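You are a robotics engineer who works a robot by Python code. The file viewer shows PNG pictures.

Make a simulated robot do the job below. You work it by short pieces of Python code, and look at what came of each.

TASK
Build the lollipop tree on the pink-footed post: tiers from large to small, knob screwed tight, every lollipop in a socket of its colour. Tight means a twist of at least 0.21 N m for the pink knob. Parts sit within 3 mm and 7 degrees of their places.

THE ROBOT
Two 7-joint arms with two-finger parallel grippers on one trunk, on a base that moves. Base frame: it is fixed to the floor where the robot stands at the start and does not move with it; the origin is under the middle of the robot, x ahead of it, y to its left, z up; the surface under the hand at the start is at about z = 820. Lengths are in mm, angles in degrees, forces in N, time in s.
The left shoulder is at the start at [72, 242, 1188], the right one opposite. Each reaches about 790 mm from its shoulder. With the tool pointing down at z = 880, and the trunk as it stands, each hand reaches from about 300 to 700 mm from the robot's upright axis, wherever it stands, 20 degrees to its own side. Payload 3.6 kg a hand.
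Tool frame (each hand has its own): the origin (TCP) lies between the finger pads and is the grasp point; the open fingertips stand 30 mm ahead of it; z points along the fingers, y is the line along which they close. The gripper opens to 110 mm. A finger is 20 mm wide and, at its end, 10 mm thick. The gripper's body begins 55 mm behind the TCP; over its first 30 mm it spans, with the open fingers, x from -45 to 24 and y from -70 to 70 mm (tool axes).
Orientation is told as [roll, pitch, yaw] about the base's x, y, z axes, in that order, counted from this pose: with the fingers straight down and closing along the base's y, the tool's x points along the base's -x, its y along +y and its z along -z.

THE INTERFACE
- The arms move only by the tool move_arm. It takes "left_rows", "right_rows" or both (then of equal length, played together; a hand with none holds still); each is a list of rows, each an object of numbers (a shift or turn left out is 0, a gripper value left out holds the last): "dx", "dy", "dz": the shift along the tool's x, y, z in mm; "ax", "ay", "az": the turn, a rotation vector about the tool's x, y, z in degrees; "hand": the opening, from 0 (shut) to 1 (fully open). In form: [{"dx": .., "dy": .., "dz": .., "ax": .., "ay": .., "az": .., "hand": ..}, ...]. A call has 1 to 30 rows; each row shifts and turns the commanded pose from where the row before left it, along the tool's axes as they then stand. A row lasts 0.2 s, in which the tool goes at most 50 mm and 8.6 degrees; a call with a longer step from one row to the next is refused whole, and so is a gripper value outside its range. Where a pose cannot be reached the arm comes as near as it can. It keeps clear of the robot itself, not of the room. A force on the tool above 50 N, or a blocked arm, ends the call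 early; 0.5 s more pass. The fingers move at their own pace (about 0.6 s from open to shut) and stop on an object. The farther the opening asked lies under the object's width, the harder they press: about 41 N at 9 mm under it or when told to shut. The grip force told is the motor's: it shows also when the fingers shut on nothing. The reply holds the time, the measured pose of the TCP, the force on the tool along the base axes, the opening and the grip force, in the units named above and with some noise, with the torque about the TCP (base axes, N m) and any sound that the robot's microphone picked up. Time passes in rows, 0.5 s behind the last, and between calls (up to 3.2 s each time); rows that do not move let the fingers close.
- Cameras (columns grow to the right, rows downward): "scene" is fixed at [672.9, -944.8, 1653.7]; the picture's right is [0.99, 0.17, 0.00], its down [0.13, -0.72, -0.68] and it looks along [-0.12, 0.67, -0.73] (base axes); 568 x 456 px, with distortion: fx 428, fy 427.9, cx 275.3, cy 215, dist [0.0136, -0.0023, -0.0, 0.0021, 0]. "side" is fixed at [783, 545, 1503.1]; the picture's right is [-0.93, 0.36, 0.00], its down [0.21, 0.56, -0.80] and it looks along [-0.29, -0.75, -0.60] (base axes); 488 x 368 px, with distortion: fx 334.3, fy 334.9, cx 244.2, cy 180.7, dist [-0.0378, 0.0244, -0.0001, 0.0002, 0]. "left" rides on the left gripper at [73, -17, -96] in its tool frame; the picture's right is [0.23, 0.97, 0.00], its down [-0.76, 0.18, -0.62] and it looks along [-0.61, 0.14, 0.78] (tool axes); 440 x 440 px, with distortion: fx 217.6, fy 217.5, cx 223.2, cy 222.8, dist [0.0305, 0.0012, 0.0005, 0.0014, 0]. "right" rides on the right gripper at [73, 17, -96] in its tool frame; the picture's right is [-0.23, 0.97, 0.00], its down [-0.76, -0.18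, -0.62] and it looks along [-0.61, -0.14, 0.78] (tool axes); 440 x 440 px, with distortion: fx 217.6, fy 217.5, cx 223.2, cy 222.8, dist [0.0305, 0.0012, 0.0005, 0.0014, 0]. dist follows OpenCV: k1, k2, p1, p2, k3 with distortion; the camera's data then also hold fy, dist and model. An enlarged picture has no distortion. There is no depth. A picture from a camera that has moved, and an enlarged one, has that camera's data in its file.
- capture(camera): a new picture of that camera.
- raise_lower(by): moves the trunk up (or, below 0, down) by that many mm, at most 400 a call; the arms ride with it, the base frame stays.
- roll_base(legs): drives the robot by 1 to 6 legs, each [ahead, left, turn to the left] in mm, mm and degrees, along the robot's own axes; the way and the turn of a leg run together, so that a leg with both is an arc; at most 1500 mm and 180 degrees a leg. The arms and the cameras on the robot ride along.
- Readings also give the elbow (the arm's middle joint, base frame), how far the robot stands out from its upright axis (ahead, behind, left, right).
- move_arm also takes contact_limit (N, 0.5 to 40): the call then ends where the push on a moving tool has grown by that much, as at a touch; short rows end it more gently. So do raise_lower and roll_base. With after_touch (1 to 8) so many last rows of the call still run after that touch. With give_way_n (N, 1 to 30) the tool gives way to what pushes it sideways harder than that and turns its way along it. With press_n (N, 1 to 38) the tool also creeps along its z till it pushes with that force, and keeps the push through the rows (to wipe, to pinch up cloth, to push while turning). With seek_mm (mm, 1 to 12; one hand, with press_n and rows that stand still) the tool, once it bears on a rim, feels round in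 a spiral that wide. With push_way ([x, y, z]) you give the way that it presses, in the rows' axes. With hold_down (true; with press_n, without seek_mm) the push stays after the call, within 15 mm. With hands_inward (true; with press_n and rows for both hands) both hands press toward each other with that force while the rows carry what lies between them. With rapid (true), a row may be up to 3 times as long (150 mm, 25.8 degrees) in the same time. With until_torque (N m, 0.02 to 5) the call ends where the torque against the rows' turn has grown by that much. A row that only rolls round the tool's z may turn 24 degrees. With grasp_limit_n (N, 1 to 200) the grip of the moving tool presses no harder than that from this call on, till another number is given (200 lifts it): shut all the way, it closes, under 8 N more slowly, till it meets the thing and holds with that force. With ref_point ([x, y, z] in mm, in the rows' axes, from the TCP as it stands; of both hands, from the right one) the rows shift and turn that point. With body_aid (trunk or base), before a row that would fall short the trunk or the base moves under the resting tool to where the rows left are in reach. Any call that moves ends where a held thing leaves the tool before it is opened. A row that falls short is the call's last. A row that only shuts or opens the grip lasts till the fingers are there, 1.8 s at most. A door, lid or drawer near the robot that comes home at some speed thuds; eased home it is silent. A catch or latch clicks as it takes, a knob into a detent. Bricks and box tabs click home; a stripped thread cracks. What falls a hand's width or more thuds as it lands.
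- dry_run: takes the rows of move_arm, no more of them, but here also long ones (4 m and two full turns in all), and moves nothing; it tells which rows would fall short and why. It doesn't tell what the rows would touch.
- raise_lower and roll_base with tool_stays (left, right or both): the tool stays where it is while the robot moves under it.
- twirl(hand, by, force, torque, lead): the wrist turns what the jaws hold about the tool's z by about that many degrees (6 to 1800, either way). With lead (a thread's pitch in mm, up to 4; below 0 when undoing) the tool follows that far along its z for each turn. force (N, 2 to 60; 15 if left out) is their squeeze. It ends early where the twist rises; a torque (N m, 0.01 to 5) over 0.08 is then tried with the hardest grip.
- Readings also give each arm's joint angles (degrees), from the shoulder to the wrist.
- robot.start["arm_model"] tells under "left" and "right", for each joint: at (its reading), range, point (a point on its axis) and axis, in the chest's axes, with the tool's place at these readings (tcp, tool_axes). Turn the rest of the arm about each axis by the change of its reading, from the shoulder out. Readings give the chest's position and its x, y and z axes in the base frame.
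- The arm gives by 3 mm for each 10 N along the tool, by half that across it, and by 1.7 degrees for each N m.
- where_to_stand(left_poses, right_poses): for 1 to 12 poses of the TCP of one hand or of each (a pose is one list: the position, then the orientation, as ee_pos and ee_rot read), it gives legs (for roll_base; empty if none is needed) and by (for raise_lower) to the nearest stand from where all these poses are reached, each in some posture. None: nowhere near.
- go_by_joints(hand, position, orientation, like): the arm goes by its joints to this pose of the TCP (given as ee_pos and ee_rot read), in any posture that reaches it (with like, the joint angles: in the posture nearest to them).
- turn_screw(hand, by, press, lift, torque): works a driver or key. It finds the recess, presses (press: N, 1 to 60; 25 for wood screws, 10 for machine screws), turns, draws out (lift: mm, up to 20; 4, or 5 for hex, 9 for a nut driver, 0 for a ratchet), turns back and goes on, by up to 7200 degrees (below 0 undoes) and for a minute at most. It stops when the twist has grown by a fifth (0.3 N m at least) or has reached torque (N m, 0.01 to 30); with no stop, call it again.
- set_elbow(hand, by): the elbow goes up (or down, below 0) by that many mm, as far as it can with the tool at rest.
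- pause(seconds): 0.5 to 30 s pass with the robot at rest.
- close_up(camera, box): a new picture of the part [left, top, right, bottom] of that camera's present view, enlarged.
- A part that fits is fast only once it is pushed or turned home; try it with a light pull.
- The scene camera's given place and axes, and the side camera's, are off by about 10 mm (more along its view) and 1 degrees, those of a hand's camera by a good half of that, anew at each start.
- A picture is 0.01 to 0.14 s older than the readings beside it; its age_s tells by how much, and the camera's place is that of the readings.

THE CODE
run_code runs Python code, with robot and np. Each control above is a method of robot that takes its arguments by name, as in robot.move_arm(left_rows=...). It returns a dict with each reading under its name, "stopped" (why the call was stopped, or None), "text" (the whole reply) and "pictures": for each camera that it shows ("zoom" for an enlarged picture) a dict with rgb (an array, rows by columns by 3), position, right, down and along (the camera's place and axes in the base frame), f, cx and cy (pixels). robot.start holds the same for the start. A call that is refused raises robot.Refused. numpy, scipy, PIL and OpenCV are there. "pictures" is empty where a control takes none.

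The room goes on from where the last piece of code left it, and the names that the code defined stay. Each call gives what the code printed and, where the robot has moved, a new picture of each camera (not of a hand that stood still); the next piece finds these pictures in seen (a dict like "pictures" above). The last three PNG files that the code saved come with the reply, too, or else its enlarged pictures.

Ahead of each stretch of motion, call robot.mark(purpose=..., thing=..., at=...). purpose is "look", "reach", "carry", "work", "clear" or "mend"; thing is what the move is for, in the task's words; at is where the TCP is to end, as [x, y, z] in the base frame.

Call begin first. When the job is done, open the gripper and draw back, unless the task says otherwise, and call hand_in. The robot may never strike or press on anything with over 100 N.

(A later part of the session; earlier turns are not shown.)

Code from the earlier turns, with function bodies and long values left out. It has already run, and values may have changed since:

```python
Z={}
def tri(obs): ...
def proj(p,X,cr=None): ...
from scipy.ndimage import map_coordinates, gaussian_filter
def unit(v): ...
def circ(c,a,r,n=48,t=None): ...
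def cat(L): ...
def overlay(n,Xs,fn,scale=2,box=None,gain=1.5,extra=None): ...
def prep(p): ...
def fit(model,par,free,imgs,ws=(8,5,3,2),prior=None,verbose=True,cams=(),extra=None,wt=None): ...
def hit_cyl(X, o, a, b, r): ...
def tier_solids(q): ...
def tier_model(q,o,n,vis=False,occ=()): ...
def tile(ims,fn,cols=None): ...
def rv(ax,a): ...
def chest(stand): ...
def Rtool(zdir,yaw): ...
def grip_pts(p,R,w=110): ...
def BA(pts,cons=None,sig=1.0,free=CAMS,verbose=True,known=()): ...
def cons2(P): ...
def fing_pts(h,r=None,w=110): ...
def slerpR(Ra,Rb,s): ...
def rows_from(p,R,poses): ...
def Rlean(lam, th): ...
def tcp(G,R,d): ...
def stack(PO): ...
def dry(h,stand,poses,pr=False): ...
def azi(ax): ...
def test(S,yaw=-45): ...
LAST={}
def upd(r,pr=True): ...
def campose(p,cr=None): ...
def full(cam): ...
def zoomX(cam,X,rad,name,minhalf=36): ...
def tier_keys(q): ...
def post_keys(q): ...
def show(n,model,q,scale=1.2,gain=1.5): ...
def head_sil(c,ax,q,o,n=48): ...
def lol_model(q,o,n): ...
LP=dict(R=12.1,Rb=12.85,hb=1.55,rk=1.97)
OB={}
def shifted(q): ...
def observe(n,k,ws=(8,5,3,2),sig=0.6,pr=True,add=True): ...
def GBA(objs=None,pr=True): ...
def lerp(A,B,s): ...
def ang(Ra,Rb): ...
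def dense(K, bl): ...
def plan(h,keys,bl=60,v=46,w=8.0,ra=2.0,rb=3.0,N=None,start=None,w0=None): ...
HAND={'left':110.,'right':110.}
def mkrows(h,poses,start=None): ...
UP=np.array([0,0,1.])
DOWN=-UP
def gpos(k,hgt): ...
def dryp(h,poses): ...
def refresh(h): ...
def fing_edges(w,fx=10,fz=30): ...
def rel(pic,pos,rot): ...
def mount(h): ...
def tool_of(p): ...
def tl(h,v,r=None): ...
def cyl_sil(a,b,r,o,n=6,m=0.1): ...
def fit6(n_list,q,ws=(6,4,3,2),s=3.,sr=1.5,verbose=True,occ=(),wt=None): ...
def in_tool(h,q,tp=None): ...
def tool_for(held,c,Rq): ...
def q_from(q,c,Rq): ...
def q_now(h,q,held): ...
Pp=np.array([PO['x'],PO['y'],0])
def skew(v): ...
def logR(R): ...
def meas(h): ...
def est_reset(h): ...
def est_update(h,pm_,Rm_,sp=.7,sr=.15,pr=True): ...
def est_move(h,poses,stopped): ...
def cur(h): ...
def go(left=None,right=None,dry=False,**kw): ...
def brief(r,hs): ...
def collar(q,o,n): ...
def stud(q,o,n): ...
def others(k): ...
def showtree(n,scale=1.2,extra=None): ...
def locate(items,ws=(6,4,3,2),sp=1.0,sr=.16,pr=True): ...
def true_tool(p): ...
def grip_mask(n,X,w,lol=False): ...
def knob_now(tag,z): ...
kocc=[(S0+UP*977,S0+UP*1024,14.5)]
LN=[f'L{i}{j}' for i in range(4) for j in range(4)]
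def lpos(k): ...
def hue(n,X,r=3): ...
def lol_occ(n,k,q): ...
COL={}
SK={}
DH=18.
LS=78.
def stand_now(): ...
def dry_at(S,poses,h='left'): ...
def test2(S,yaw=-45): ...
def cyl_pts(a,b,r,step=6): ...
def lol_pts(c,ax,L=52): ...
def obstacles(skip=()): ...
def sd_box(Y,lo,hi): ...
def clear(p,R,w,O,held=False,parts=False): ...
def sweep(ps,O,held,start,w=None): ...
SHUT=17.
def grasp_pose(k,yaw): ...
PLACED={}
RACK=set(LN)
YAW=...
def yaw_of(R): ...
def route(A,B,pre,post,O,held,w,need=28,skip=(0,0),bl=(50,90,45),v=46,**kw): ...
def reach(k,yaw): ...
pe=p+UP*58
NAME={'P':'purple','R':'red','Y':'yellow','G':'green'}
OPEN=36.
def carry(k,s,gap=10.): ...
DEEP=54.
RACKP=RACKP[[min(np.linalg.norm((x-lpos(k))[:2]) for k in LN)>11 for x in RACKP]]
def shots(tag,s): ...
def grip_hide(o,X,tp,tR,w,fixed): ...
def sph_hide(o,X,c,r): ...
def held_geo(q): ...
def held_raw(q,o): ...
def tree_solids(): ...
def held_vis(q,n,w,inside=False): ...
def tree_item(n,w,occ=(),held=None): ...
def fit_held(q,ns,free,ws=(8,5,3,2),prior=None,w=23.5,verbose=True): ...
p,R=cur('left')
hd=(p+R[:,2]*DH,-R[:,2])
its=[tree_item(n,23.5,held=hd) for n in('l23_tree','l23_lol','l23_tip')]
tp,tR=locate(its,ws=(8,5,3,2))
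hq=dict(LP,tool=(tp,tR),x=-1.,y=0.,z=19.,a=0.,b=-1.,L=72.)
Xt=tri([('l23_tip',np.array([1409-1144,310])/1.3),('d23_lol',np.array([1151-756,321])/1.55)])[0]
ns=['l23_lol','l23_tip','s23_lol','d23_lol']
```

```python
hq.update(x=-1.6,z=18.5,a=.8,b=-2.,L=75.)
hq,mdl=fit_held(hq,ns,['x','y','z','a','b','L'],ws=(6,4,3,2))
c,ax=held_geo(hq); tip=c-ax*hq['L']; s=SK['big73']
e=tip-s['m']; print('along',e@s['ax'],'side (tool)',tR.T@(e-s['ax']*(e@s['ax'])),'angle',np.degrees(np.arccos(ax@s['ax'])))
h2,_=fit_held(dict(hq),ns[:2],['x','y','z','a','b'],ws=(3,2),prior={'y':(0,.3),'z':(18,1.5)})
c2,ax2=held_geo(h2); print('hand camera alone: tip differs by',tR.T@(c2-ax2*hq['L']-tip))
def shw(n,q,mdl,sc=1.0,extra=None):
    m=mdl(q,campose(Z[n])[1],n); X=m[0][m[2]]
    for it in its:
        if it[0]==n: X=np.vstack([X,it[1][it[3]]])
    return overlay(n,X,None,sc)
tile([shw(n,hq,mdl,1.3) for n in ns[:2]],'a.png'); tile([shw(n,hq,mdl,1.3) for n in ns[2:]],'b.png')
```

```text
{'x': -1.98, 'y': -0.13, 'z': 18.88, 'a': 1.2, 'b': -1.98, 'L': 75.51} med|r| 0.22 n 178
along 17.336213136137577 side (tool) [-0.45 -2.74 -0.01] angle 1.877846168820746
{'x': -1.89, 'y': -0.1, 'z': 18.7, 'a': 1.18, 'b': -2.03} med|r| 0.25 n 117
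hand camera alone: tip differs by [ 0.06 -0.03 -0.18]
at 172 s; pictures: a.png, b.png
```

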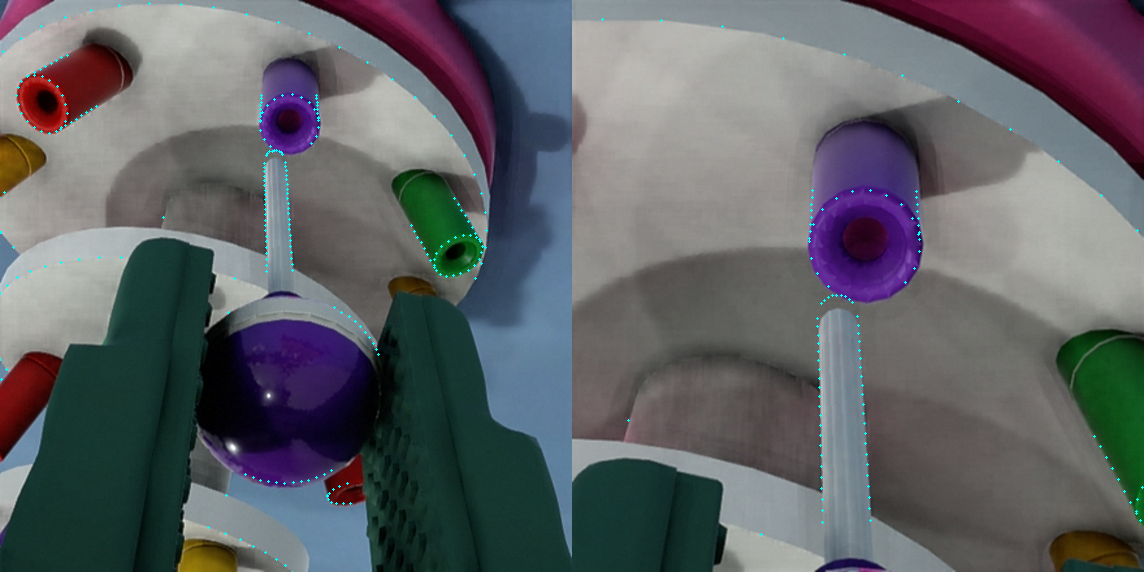

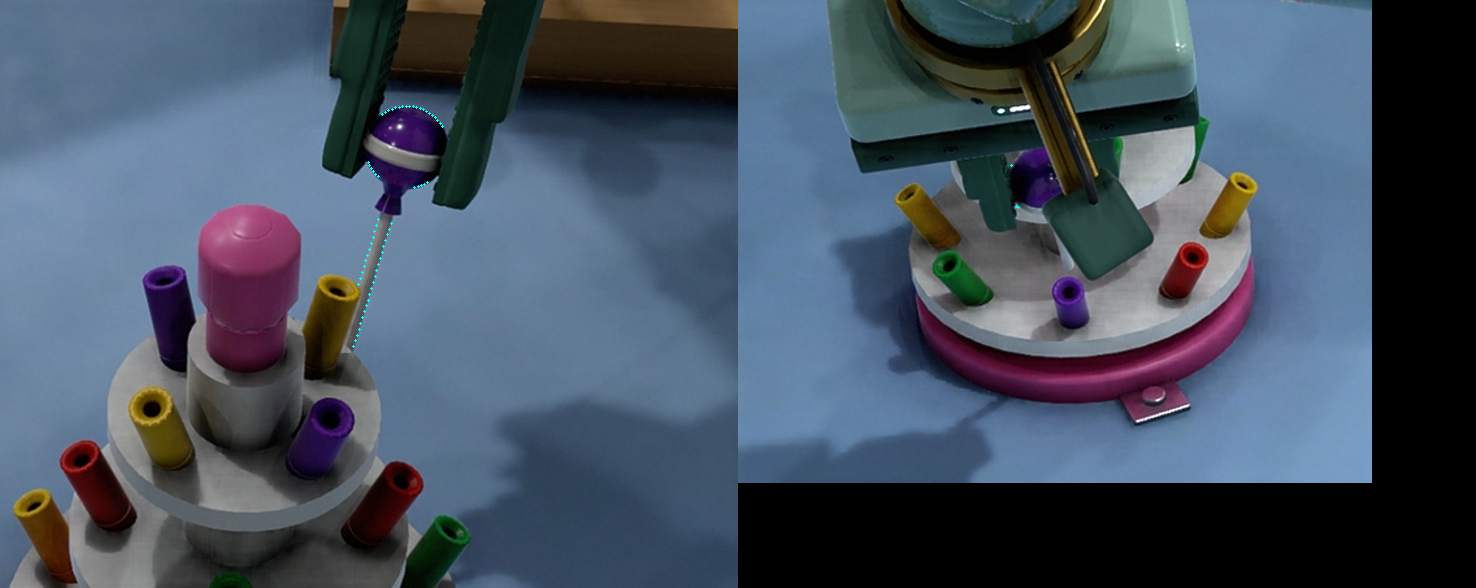

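```python
def tip_scan(q,n,key='a',vals=None):
    """slide the model's tip along the picture till its end lies on the stick's end"""
    p=Z[n]; g=prep(p); o=campose(p)[1]; sc=[]
    def col(X):
        uv=proj(p,X); return np.stack([map_coordinates(g[i],[uv[:,1],uv[:,0]],order=1,mode='nearest') for i in range(3)],1)
    for v in vals:
        qq=dict(q); qq[key]=v; c,ax=held_geo(qq); ct=c-ax*(qq['L']-2); d=unit(ct-o); u=unit(-ax+d*(ax@d)); w=np.cross(d,u); t=np.linspace(-.8,.8,9)
        D=np.outer(np.cos(t),u)+np.outer(np.sin(t),w); ref=np.median(col(ct+np.outer(np.linspace(-1.2,1.2,7),w)+ax*8),0)
        i_=col(ct+D*1.65); o_=col(ct+D*2.35); i2=col(ct+D*.8)
        sc.append(np.mean(np.linalg.norm(o_-i_,axis=1))-0.7*np.mean(np.linalg.norm(i_-ref,axis=1))-0.5*np.mean(np.linalg.norm(i2-ref,axis=1)))
    return np.array(sc)
hq['L']=74.5; vals=np.arange(-3,3.01,.1); sc=tip_scan(hq,'l23_tip','a',vals); print(vals[sc.argmax()],sc[::3].round(1))
hq['a']=vals[sc.argmax()]
hq,mdl=fit_held(hq,ns,['x','y','z','a','b','L'],ws=(3,2),prior={'a':(0,.6),'L':(74.5,2)})
c,ax=held_geo(hq); tip=c-ax*hq['L']; e=tip-s['m']; print('along',e@s['ax'],'side (tool)',tR.T@(e-s['ax']*(e@s['ax'])))
tile([shw(n,hq,mdl,1.3) for n in ns[1:3]],'a.png')
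```

```text
0.5000000000000031 [-0.8 -0.6 -0.4 -0.2 -0.2 -0.1  0.2  0.4  0.4  0.3  0.7  1.9  1.9 -0.9 -0.8  0.1 -1.9 -3.1 -3.2 -3.9 -4.7]
{'x': -1.98, 'y': -0.13, 'z': 18.88, 'a': 1.13, 'b': -1.96, 'L': 72.55} med|r| 0.2 n 190
along 20.291142374991885 side (tool) [-0.57 -2.62 -0.01]
at 172 s; pictures: a.png
```

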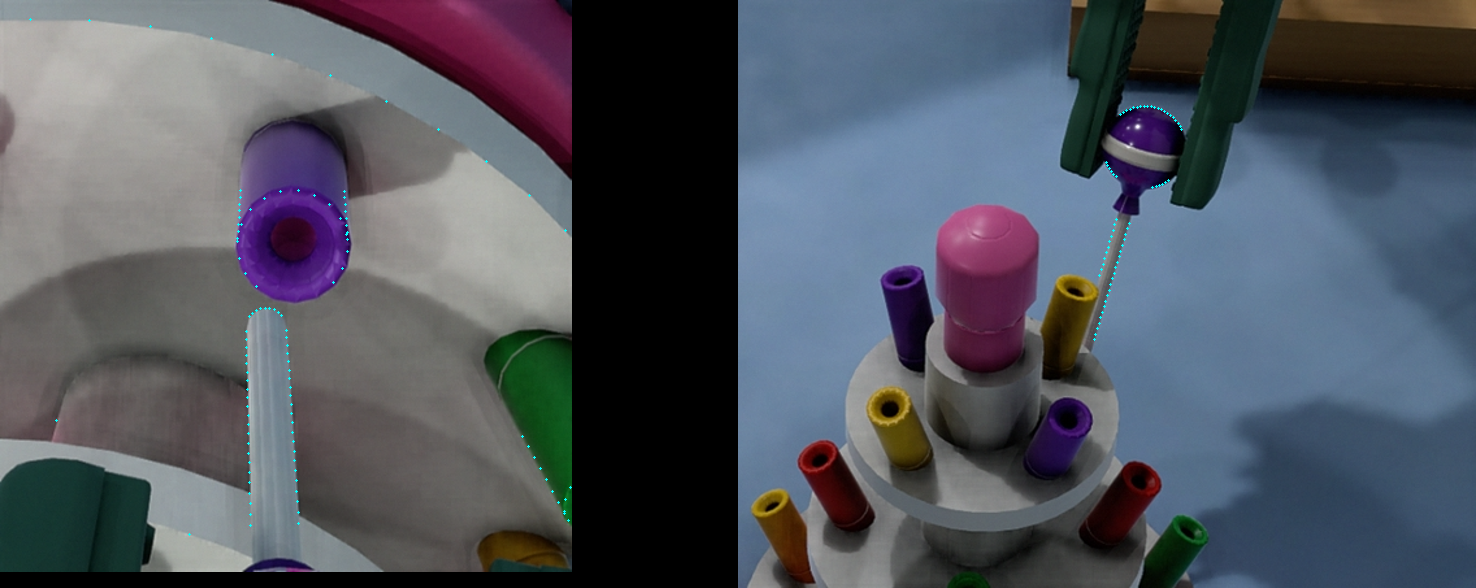

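```python
LS=73.3
hq.update(L=LS,a=0.9)
def aligned(hq,s,g):
    """commanded pose that puts the stick's tip g mm over the mouth, on the socket's axis"""
    c,ax=held_geo(hq); tip=c-ax*hq['L']; m,sx=SK[s]['m'],SK[s]['ax']; a=np.cross(ax,sx); n=np.linalg.norm(a)
    Q=rv(a/n,np.arcsin(n)) if n>1e-9 else np.eye(3)
    tp,tR=hq['tool']; p,R=cur('left'); tn=m+sx*g+Q@(tp-tip)
    return p+(tn-tp),Q@R
def insert(hq,s,deep,lim=5):
    c,ax=held_geo(hq); g0=(c-ax*hq['L']-SK[s]['m'])@SK[s]['ax']
    A=aligned(hq,s,4.); B=aligned(hq,s,-deep)
    ps=plan('left',[A,B],bl=1.5,v=3.6,w=1.,ra=1,rb=3)
    r=go(left=ps,contact_limit=lim)
    d=(B[0]-cur('left')[0])@-SK[s]['ax']; print('depth by the arm',round(deep-d,1),'F tool',cur('left')[1].T@np.array(r['left_wrist_force']))
    return r
r=insert(hq,'big73',27)
def measure(tag,s,hq0,free=('x','y','z','a','b'),prior=None):
    global its
    shots(tag,s); p,R=cur('left'); hd=(p+R[:,2]*DH,-R[:,2])
    its=[tree_item(f'l{tag}_{n}',23.5,held=hd) for n in('tree','lol','tip')]
    tp,tR=locate(its,ws=(8,5,3,2)); q=dict(hq0,tool=(tp,tR))
    return q,[f'l{tag}_lol',f'l{tag}_tip',f's{tag}_lol',f'd{tag}_lol']
q,ns=measure(24,'big73',hq)
q,mdl=fit_held(dict(q,L=48.),ns,['x','y','z','a','b'],ws=(4,3,2),prior={'a':(hq['a'],1),'b':(hq['b'],1)})
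c,ax=held_geo(q); e=c-s['m']; print('head along',e@s['ax'],'side',np.linalg.norm(e-s['ax']*(e@s['ax'])),'angle',np.degrees(np.arccos(ax@s['ax'])))
tile([shw(n,q,mdl,1.1) for n in ns[:3]],'a.png')
```

```text
t=174.8 stopped=stopped in row 14 (left hand): the force on the tool changed by as much as was asked; the commanded pose now lies on the row's line, as far along as the tool got
 left pos [631.6, -219.6, 937.9] rot [-2.3, -28.6, -98.9] F [-0.5, 1.3, -1.5] M [0.08, 0.06, -0.02] w 23.2 g 24.9 q [68, 49, -85, 86, 119, -68, -39]
 left innovation [-0.5 -0.7  0.4] [-0.08  0.08  0.04]
depth by the arm 20.2 F tool [ 1.78 -0.67  0.77]
shot [-0.24 -0.06 -0.02  0.64 -1.97 -0.83] med 0.36 n 318
{'x': -1.88, 'y': -0.15, 'z': 18.54, 'a': 2.69, 'b': -2.11} med|r| 0.28 n 159
head along 53.58006318894889 side 0.1637687590783265 angle 1.9705512100658313
at 175 s; pictures: scene, left, side, a.png
```

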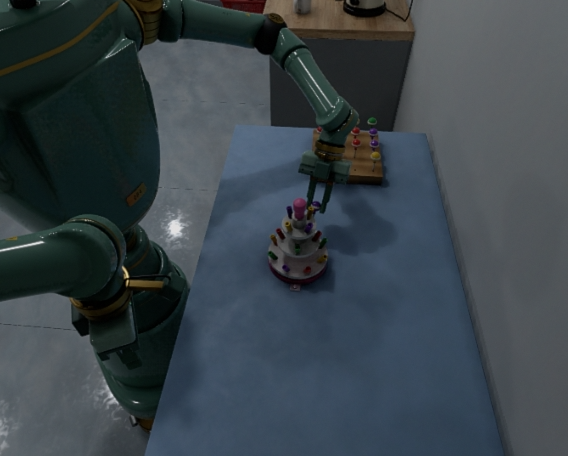

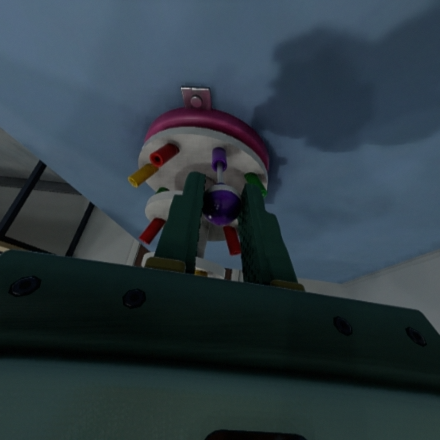

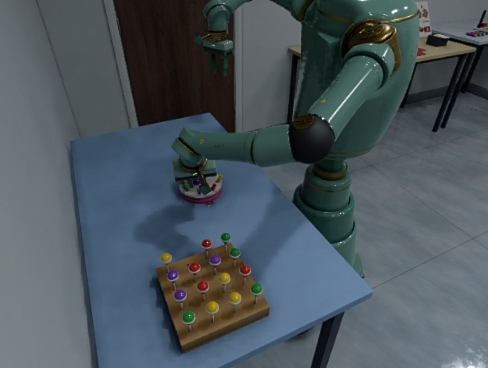

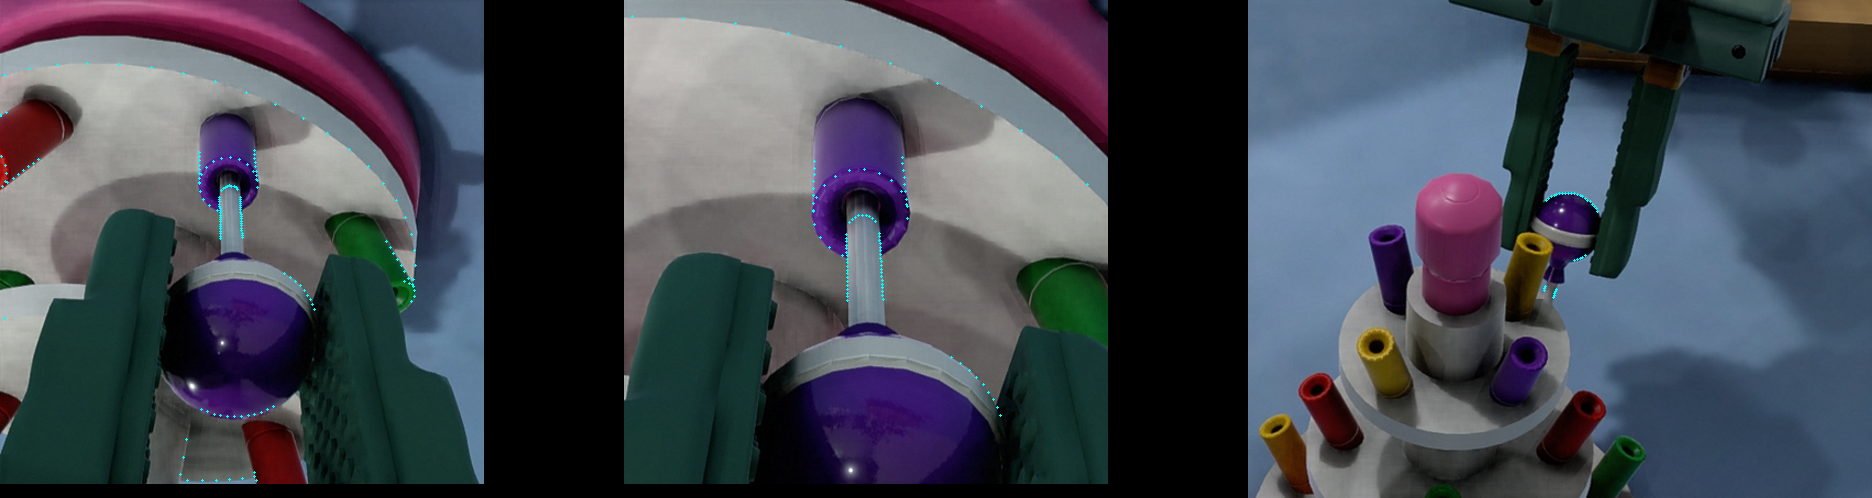

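```python
p,R=cur('left'); sx=s['ax']
robot.mark(purpose='work',thing='purple lollipop',at=p.round(1).tolist())
ps=[(p-sx*d,R,SHUT) for d in(1.3,2.6,3.9,3.9,3.9)]
r=go(left=ps); print('F along',np.array(r['left_wrist_force'])@sx)
q2,ns=measure(25,'big73',q)
q2,mdl=fit_held(q2,ns,['x','y','z','a','b'],ws=(4,3,2),prior={'a':(hq['a'],1),'b':(hq['b'],1)})
c,ax=held_geo(q2); e=c-s['m']; print('head along',e@s['ax'],'side',np.linalg.norm(e-s['ax']*(e@s['ax'])),'angle',np.degrees(np.arccos(ax@s['ax'])))
tile([shw(n,q2,mdl,1.1) for n in ns[:3]],'a.png')
```

```text
t=175.9 stopped=None
 left pos [631.6, -219.4, 937.5] rot [-2.1, -28.8, -98.9] F [0.1, 4.0, 7.9] M [-0.03, 0.15, -0.05] w 23.2 g 25.0 q [68, 49, -85, 86, 119, -68, -39] | left_mean force: [-0.25, 4.43, 6.82]
 left innovation [0.9 0.2 0.9] [-0.25 -0.    0.12]
F along 8.780259486113858
shot [-0.34 -0.14 -0.04 -0.94 -1.94 -0.66] med 0.28 n 295
{'x': -2.0, 'y': -0.13, 'z': 18.27, 'a': 4.32, 'b': -2.55} med|r| 0.24 n 167
head along 53.52058215918507 side 0.234489489316766 angle 3.401610684493095
at 176 s; pictures: scene, side, a.png
```

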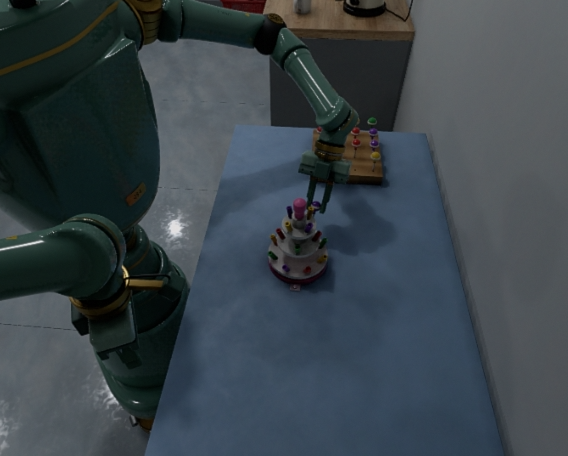

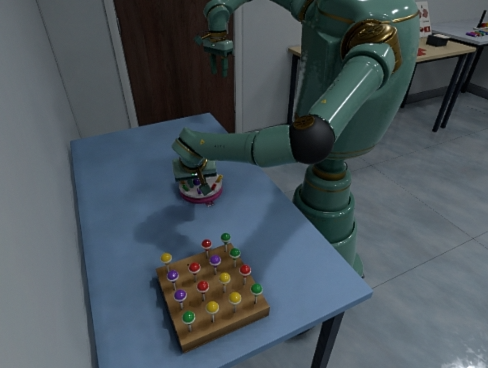

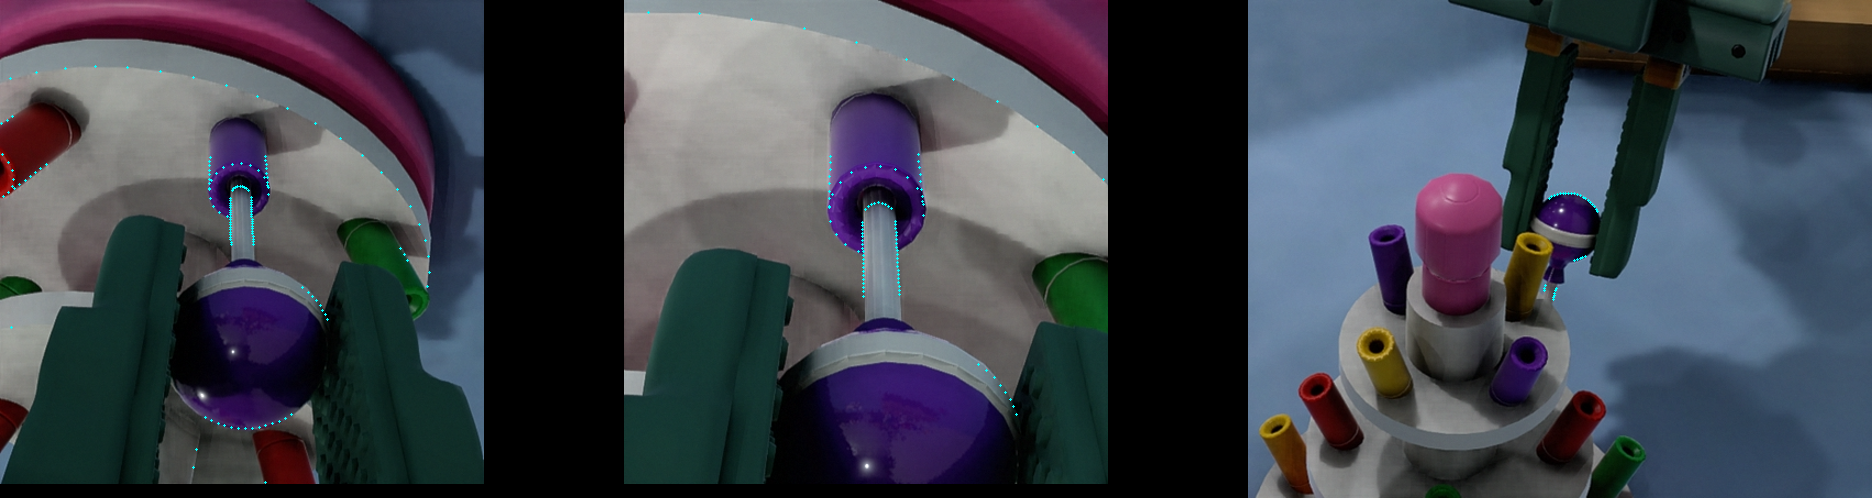

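```python
DEEP=53.5
def release(k,s,back=42):
    p,R=cur('left'); sx=SK[s]['ax']; F=float(np.array(LAST['left_wrist_force'])@sx); p1=p+sx*np.clip(0.4*F,0,4); pe=p1+sx*back
    robot.mark(purpose='clear',thing=NAME[COL[k]]+' lollipop',at=pe.round(1).tolist())
    ps=([(p1,R,SHUT)] if F>3 else [])+[(p1,R,OPEN)]+plan('left',[(pe,R)],v=24,ra=1.5,rb=1,start=(p1,R),w0=OPEN)
    r=go(left=ps); PLACED[k]=(SK[s]['m']+sx*DEEP,sx); WHERE[k]=s; return r
WHERE={}
est_update('left',*(lambda t,F:(t[0]-s['ax']*0.38*F,t[1]))(q2['tool'],8.5),.8,.2)
r=release('L20','big73')
def check(k,tag):
    s=SK[WHERE[k]]; c=s['m']+s['ax']*DEEP; ns=[]; p,R=cur('left'); V={}
    for cam,a in(('scene','s'),('side','d')):
        n=f'{a}{tag}_chk'; zoomX(cam,s['m']+s['ax']*30,55,n); ns.append(n)
    Rq=Rtool(-s['ax'],0); q=dict(LP,tool=(c,Rq),x=0.,y=0.,z=0.,a=0.,b=0.,L=52.)
    for n in ns:
        o=campose(Z[n])[1]; X,Tt,v=held_raw(q,o); v=v&~grip_hide(o,X,p,R,HAND['left'],True); v[-9:]=False
        for a,b,r in tree_solids(): v&=~hit_cyl(X,o,a,b,r+1.2)
        for kk,(cc,ax) in PLACED.items():
            if kk!=k: v&=~sph_hide(o,X,cc,14.5)
        V[n]=v
    def mdl(qq,o,n):
        X,Tt,v=held_raw(qq,o); return X,Tt,v&V[n]
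    q=fit(mdl,q,['x','y','z','a','b'],ns,ws=(8,5,3,2),prior={'x':(0,2),'y':(0,2),'z':(0,2),'a':(0,2),'b':(0,2)},verbose=False)
    cc,ax=held_geo(q); e=cc-s['m']; print('check',k,WHERE[k],'head along',round(e@s['ax'],1),'side',round(np.linalg.norm(e-s['ax']*(e@s['ax'])),1),'angle',round(np.degrees(np.arccos(ax@s['ax'])),1),[int(V[n].sum()) for n in ns])
    return [overlay(n,(lambda m:m[0][m[2]])(mdl(q,campose(Z[n])[1],n)),None,1.0) for n in ns]
r=reach('L10',-50)
ims=check('L20',26)
ring=circ(s['m']-s['ax']*20,s['ax'],6,30)[0]
tile(ims+[overlay('l23_tip',ring,None,1.0)],'a.png')
```

```text
left innovation [-0.   0.8 -0.4] [-0.53  0.12  0.03]
t=177.7 stopped=None
 left pos [638.8, -199.7, 976.4] rot [-2.2, -28.8, -98.9] F [0.4, 0.5, 0.7] M [0.0, 0.0, -0.02] w 36.3 g 0.0 q [71, 53, -83, 88, 123, -74, -37]
 left innovation [0.9 0.5 1.4] [-0.14  0.09  0.09]
reach rows 11 room [24, 29, 45, 60, 60, 60, 58, 38, 14, 11, 9]
t=181.2 stopped=None
 left pos [665.6, -0.9, 920.9] rot [0.9, -1.0, -50.2] F [-1.0, 0.7, 0.1] M [0.03, 0.04, 0.0] w 23.6 g 24.8 q [74, 63, -94, 82, 105, -78, 8] | left_mean force: [-0.07, -0.05, 0.22]
 left innovation [ 0.5 -0.1 -0.4] [ 0.15  0.19 -0.17]
check L20 big73 head along 54.7 side 0.7 angle 0.9 [55, 0]
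at 181 s; pictures: scene, left, side, a.png
```

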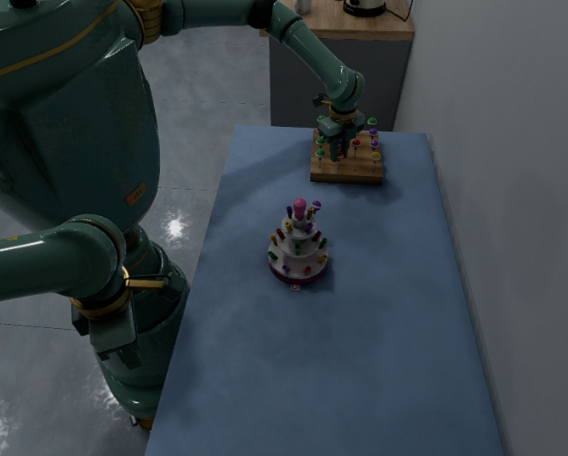

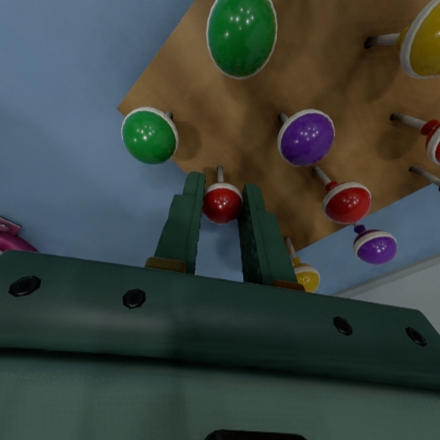

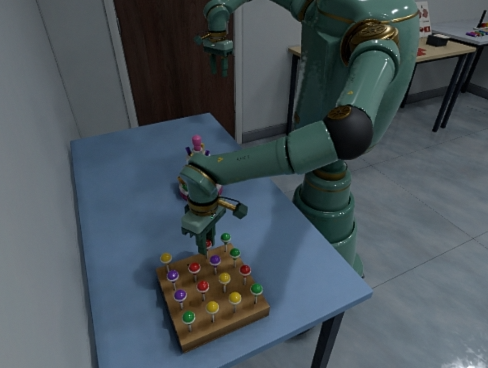

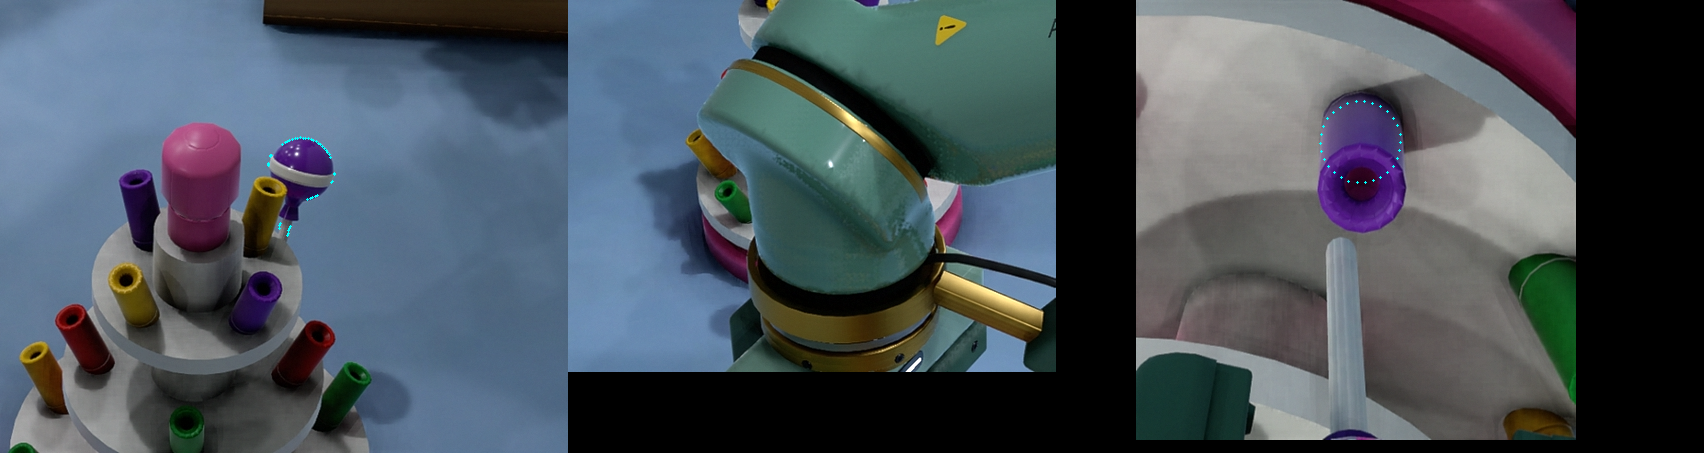

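```python
LS=75.
r=carry('L10','big118',gap=10)
def aim(tag,s,freeL=False):
    q,ns=measure(tag,s,dict(LP,x=0.,y=0.,z=DH,a=0.,b=0.,L=LS))
    q['L']=60.
    V={n:held_vis(q,n,23.5) for n in ns}
    for n in ns: V[n][-9:]=False
    def m0(qq,o,n):
        X,Tt,v=held_raw(qq,o); return X,Tt,v&V[n]
    pri={'a':(0,.7),'b':(0,2),'y':(0,.3),'z':(DH,1.5),'x':(0,2)}
    Vh={n:V[n]&(np.arange(len(V[n]))<72) for n in ns}
    def mh(qq,o,n):
        X,Tt,v=held_raw(qq,o); return X,Tt,v&Vh[n]
    q=fit(mh,q,['x','y','z'],[ns[0]],ws=(14,8,4,2),prior=pri,verbose=False)
    # the stick's side lean: scan for its two edges
    n=ns[1]; best=None
    for b in np.arange(-4,4.01,.15):
        c,ax=held_geo(dict(q,b=b)); o=campose(Z[n])[1]; g=prep(Z[n]); val=[]
        for rr in(1.6,2.4):
            X=cyl_sil(c-ax*34,c-ax*66,rr,o,24,0)[0]; uv=proj(Z[n],X); val.append(np.stack([map_coordinates(g[i],[uv[:,1],uv[:,0]],order=1,mode='nearest') for i in range(3)],1))
        d=np.linalg.norm(val[0]-val[1],axis=1); sc=np.sqrt(d[:24]).mean()+np.sqrt(d[24:]).mean()
        if best is None or sc>best[0]: best=(sc,b)
    q['b']=best[1]
    q=fit(m0,q,['x','y','z','a','b'],ns,ws=(4,3,2),prior=pri,verbose=False); a_side=q['a']
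    q['L']=LS; vals=np.arange(-2.5,2.51,.1); sc=tip_scan(q,ns[1],'a',vals); q['a']=a_tip=vals[sc.argmax()]
    q,mdl=fit_held(q,ns,['x','y','z','a','b']+(['L'] if freeL else []),ws=(3,2),prior=dict(pri,L=(LS,2)),verbose=False)
    c,ax=held_geo(q); e=c-ax*q['L']-SK[s]['m']; sx=SK[s]['ax']; side=q['tool'][1].T@(e-sx*(e@sx))
    print('held',{k:round(float(q[k]),2) for k in('x','y','z','a','b','L')},'a by sides',round(a_side,2),'by tip',round(a_tip,2),'score',round(sc.max(),1),'| gap',round(e@sx,1),'side',side[:2])
    est_update('left',*q['tool'],.45,.25,pr=True)
    return q,ns,mdl,side
hq,ns,mdl,side=aim(27,'big118',True)
tile([shw(n,hq,mdl,1.3) for n in ns[:2]],'a.png'); tile([shw(n,hq,mdl,1.3) for n in ns[2:]],'b.png')
```

```text
carry rows 11 room [9, 9, 19, 33, 41, 60, 60, 43, 32, 16, 10]
t=183.9 stopped=None
 left pos [546.6, -214.9, 964.9] rot [0.0, -28.1, -61.9] F [-0.5, -0.7, 0.1] M [0.01, 0.0, -0.02] w 23.6 g 24.2 q [70, 63, -93, 124, 72, -58, 37]
 left innovation [-0.2 -0.3 -0.7] [ 0.3  -0.04  0.11]
shot [ 0.13 -0.11 -0.14  0.29  0.22 -0.43] med 0.4 n 389
held {'x': -0.69, 'y': -0.0, 'z': 17.97, 'a': -0.42, 'b': -1.15, 'L': 79.27} a by sides -0.58 by tip 0.7 score 5.9 | gap 5.4 side [-0.31 -1.97]
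 left innovation [-0.3  0.1 -0.3] [ 0.24  0.23 -0.01]
at 184 s; pictures: scene, left, side, a.png, b.png
```

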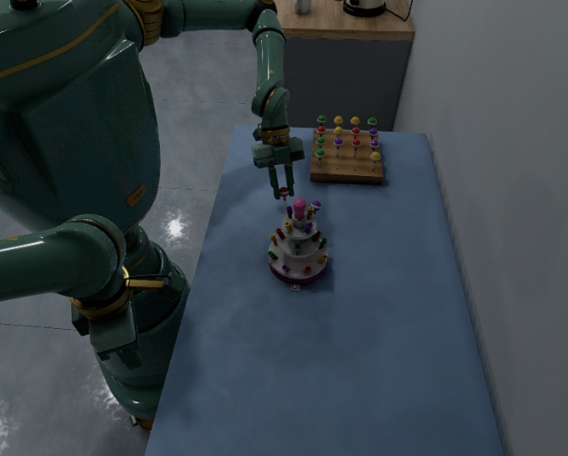

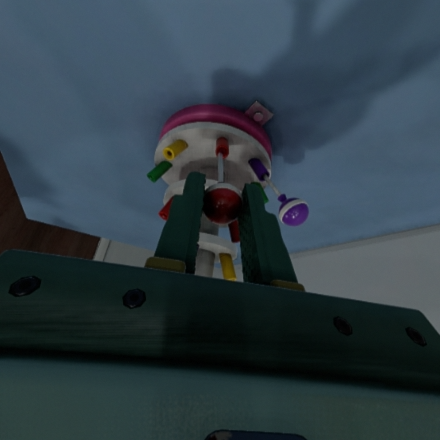

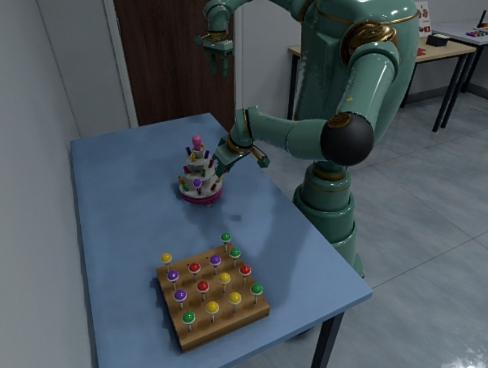

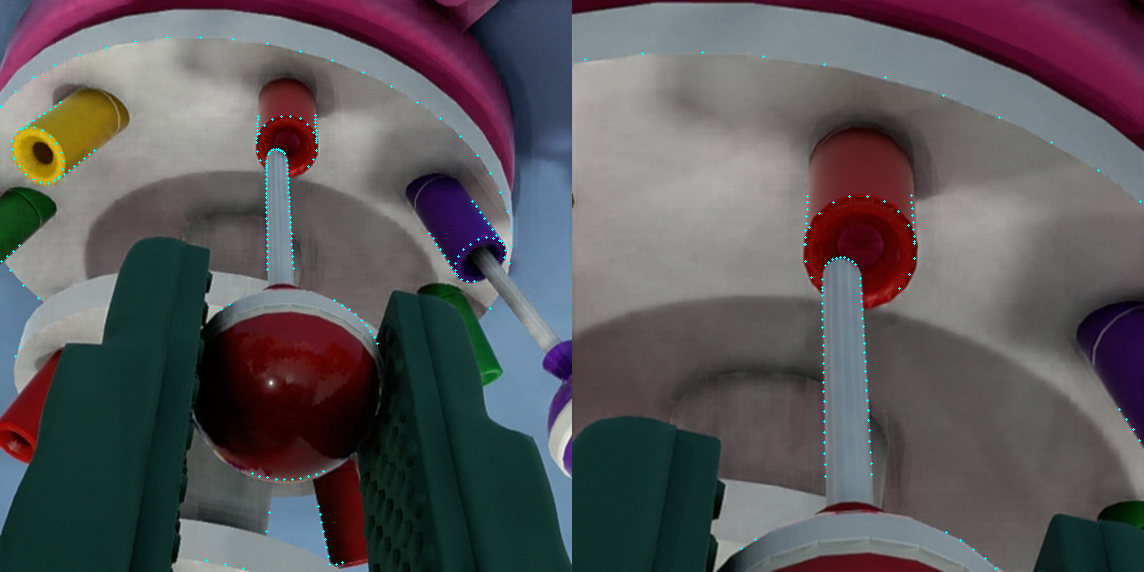

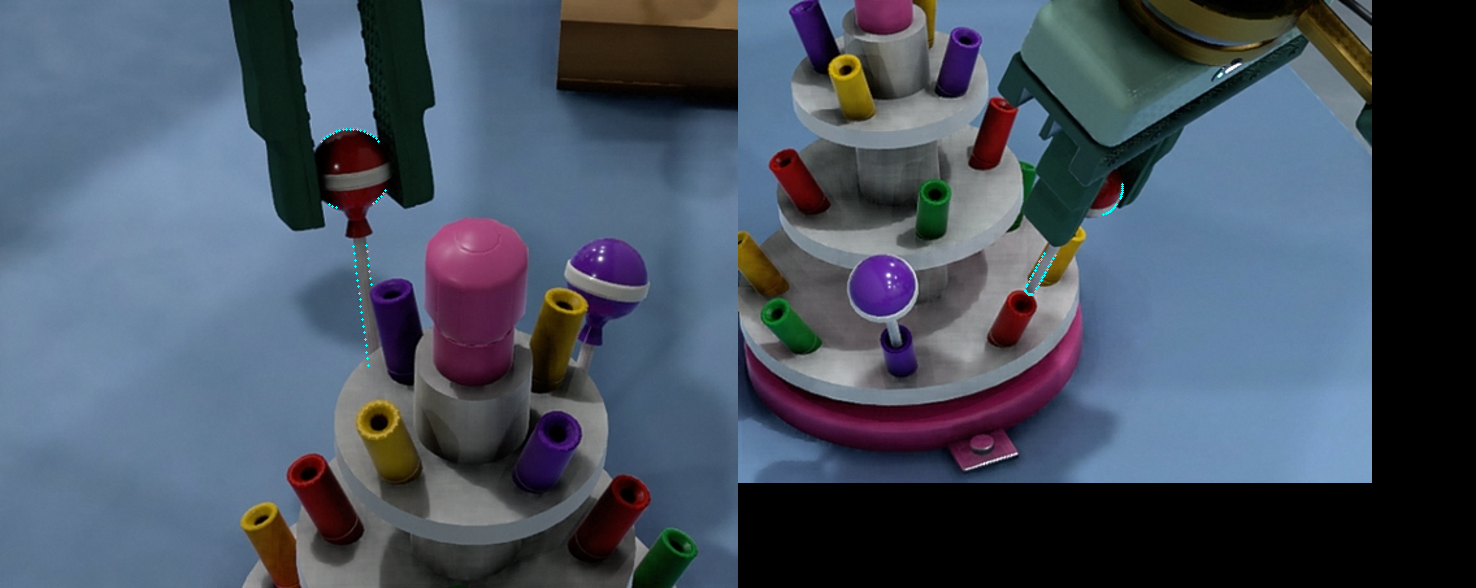

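```python
LS=79.2
def insert(hq,s,lim=6):
    deep=hq['L']-DEEP+2.5
    c,ax=held_geo(hq); g0=(c-ax*hq['L']-SK[s]['m'])@SK[s]['ax']
    A=aligned(hq,s,min(4.,g0-2)); B=aligned(hq,s,-deep)
    ps=plan('left',[A,B],bl=1.,v=4.2,w=1.,ra=1,rb=3)
    r=go(left=ps,contact_limit=lim); p,R=cur('left'); sx=SK[s]['ax']; F=np.array(r['left_wrist_force'])
    d=(p-B[0])@sx; head=DEEP-2.5+d+0.38*max(0,F@sx); print('head over the mouth by the arm',round(head,1),'F along',round(F@sx,1),'F tool',R.T@F)
    return head
def seat(tag,s,hq):
    q,ns=measure(tag,s,hq); q['L']=48.
    V={n:held_vis(q,n,23.5) for n in ns}
    for n in ns: V[n][-9:]=False
    def m0(qq,o,n):
        X,Tt,v=held_raw(qq,o); return X,Tt,v&V[n]
    q=fit(m0,q,['x','y','z','a','b'],ns,ws=(5,3,2),prior={'a':(hq['a'],1),'b':(hq['b'],1),'z':(hq['z'],1),'x':(hq['x'],1),'y':(hq['y'],.3)},verbose=False)
    c,ax=held_geo(q); e=c-SK[s]['m']; sx=SK[s]['ax']; al=e@sx; sd=np.linalg.norm(e-sx*al)
    print('seen: head along',round(al,1),'side',round(sd,1),'angle',round(np.degrees(np.arccos(ax@sx)),1))
    return al,sd,shw(ns[0],q,m0,1.0)
insert(hq,'big118'); al,sd,im=seat(28,'big118',hq); im.save('a.png')
```

```text
t=186.9 stopped=stopped in row 11 (left hand): the force on the tool changed by as much as was asked; the commanded pose now lies on the row's line, as far along as the tool got
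 left pos [552.9, -227.6, 937.9] rot [1.0, -28.4, -62.1] F [-1.1, 0.3, 1.8] M [-0.04, 0.02, 0.02] w 23.6 g 24.7 q [66, 59, -94, 120, 65, -56, 39]
 left innovation [-0.  -0.3  0.1] [-0.26 -0.09 -0.12]
head over the mouth by the arm 54.0 F along 2.0 F tool [-0.16 -0.8  -1.97]
shot [ 0.12 -0.04  0.05 -0.06 -0.22 -1.74] med 0.44 n 353
seen: head along 53.6 side 0.3 angle 0.3
at 187 s; pictures: scene, left, side, a.png
```

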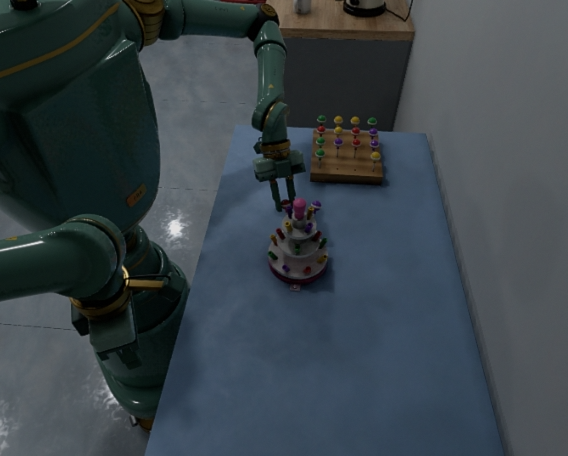

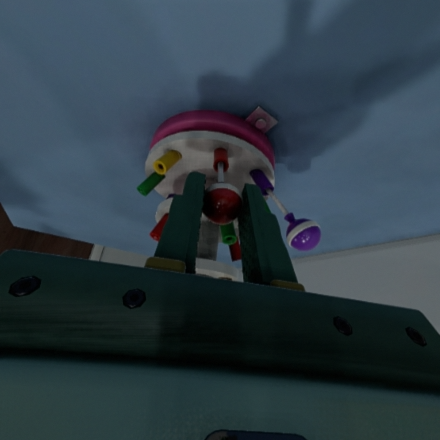

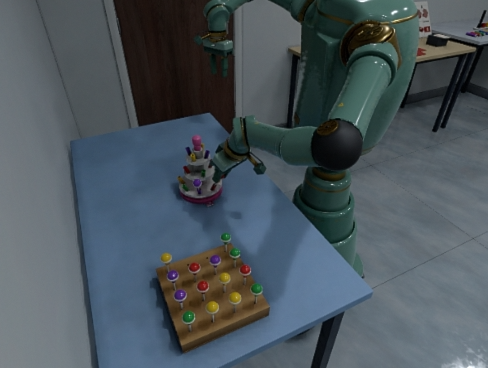

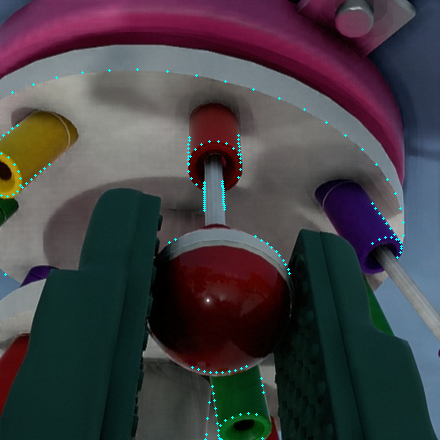

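```python
TAG=[30]
def put(k,s):
    r=carry(k,s,gap=9)
    assert r['stopped'] is None and 21<r['left_gripper_width']<26
    return finish(k,s)
def finish(k,s):
    global hq,ns,mdl
    TAG[0]+=2; hq,ns,mdl,side=aim(TAG[0],s); ims=[shw(n,hq,mdl,1.0) for n in ns[:2]]
    ok=np.linalg.norm(side)<5 and abs(hq['a'])<2.2 and abs(hq['b'])<3.5 and abs(hq['z']-DH)<3 and abs(hq['y'])<.8
    if not ok: tile(ims,'a.png'); print('AIM DOUBTFUL'); return False
    insert(hq,s); al,sd,im=seat(TAG[0]+1,s,hq); tile(ims+[im],'a.png')
    return abs(al-DEEP)<1.5 and sd<2
def fetch(k,yaw):
    r=reach(k,yaw); assert r['stopped'] is None and 21<r['left_gripper_width']<26
release('L10','big118'); fetch('L12',-42); ok=put('L12','big162'); print(ok)
```

```text
t=188.5 stopped=None
 left pos [543.1, -210.1, 975.7] rot [1.0, -28.0, -62.2] F [0.3, 0.5, -0.2] M [0.01, -0.02, -0.01] w 36.4 g 0.1 q [70, 64, -92, 127, 71, -60, 39]
 left innovation [-0.3 -1.2  0.4] [ 0.2   0.08 -0.18]
reach rows 12 room [23, 25, 45, 60, 45, 40, 44, 45, 35, 15, 13, 12]
t=192.4 stopped=None
 left pos [656.4, 107.5, 921.2] rot [0.7, -1.2, -42.0] F [-0.8, 0.4, 0.9] M [-0.01, 0.08, -0.02] w 23.4 g 24.0 q [70, 72, -92, 75, 110, -75, -3] | left_mean force: [-0.08, -0.24, -0.01]
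 left innovation [ 0.9 -1.6 -0.2] [0.05 0.18 0.06]
carry rows 16 room [14, 16, 19, 33, 28, 23, 19, 31, 60, 60, 55, 28, 24, 30, 14, 9]
t=196.0 stopped=None
 left pos [486.8, -284.0, 967.6] rot [3.9, -27.8, -25.9] F [-0.3, -0.4, -0.2] M [-0.03, -0.01, -0.01] w 23.4 g 24.9 q [71, 38, -100, 133, 66, -106, 123]
 left innovation [-0.8 -0.4 -1. ] [-0.02  0.28  0.09]
shot [-0.03  0.03  0.01 -0.8   0.34 -1.32] med 0.29 n 411
held {'x': 0.73, 'y': -0.09, 'z': 17.95, 'a': -1.0, 'b': 0.06, 'L': 79.2} a by sides -0.68 by tip -1.1 score 7.2 | gap 9.8 side [ 1.18 -1.15]
 left innovation [-1.8 -0.1  0.2] [-0.07  0.3   0.14]
t=198.9 stopped=stopped in row 12 (left hand): the force on the tool changed by as much as was asked; the commanded pose now lies on the row's line, as far along as the tool got
 left pos [506.4, -288.8, 939.6] rot [4.3, -27.3, -26.1] F [-1.1, 0.0, 1.3] M [0.0, 0.04, -0.02] w 23.4 g 24.8 q [69, 37, -101, 126, 61, -100, 117]
 left innovation [ 1.5 -0.8  0.9] [ 0.14 -0.19 -0.  ]
head over the mouth by the arm 53.9 F along 1.6 F tool [ 0.28 -0.37 -1.64]
shot [-0.01 -0.12  0.    0.39 -0.24 -3.52] med 0.29 n 375
seen: head along 53.6 side 1.7 angle 1.5
True
at 199 s; pictures: scene, left, side, a.png
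```

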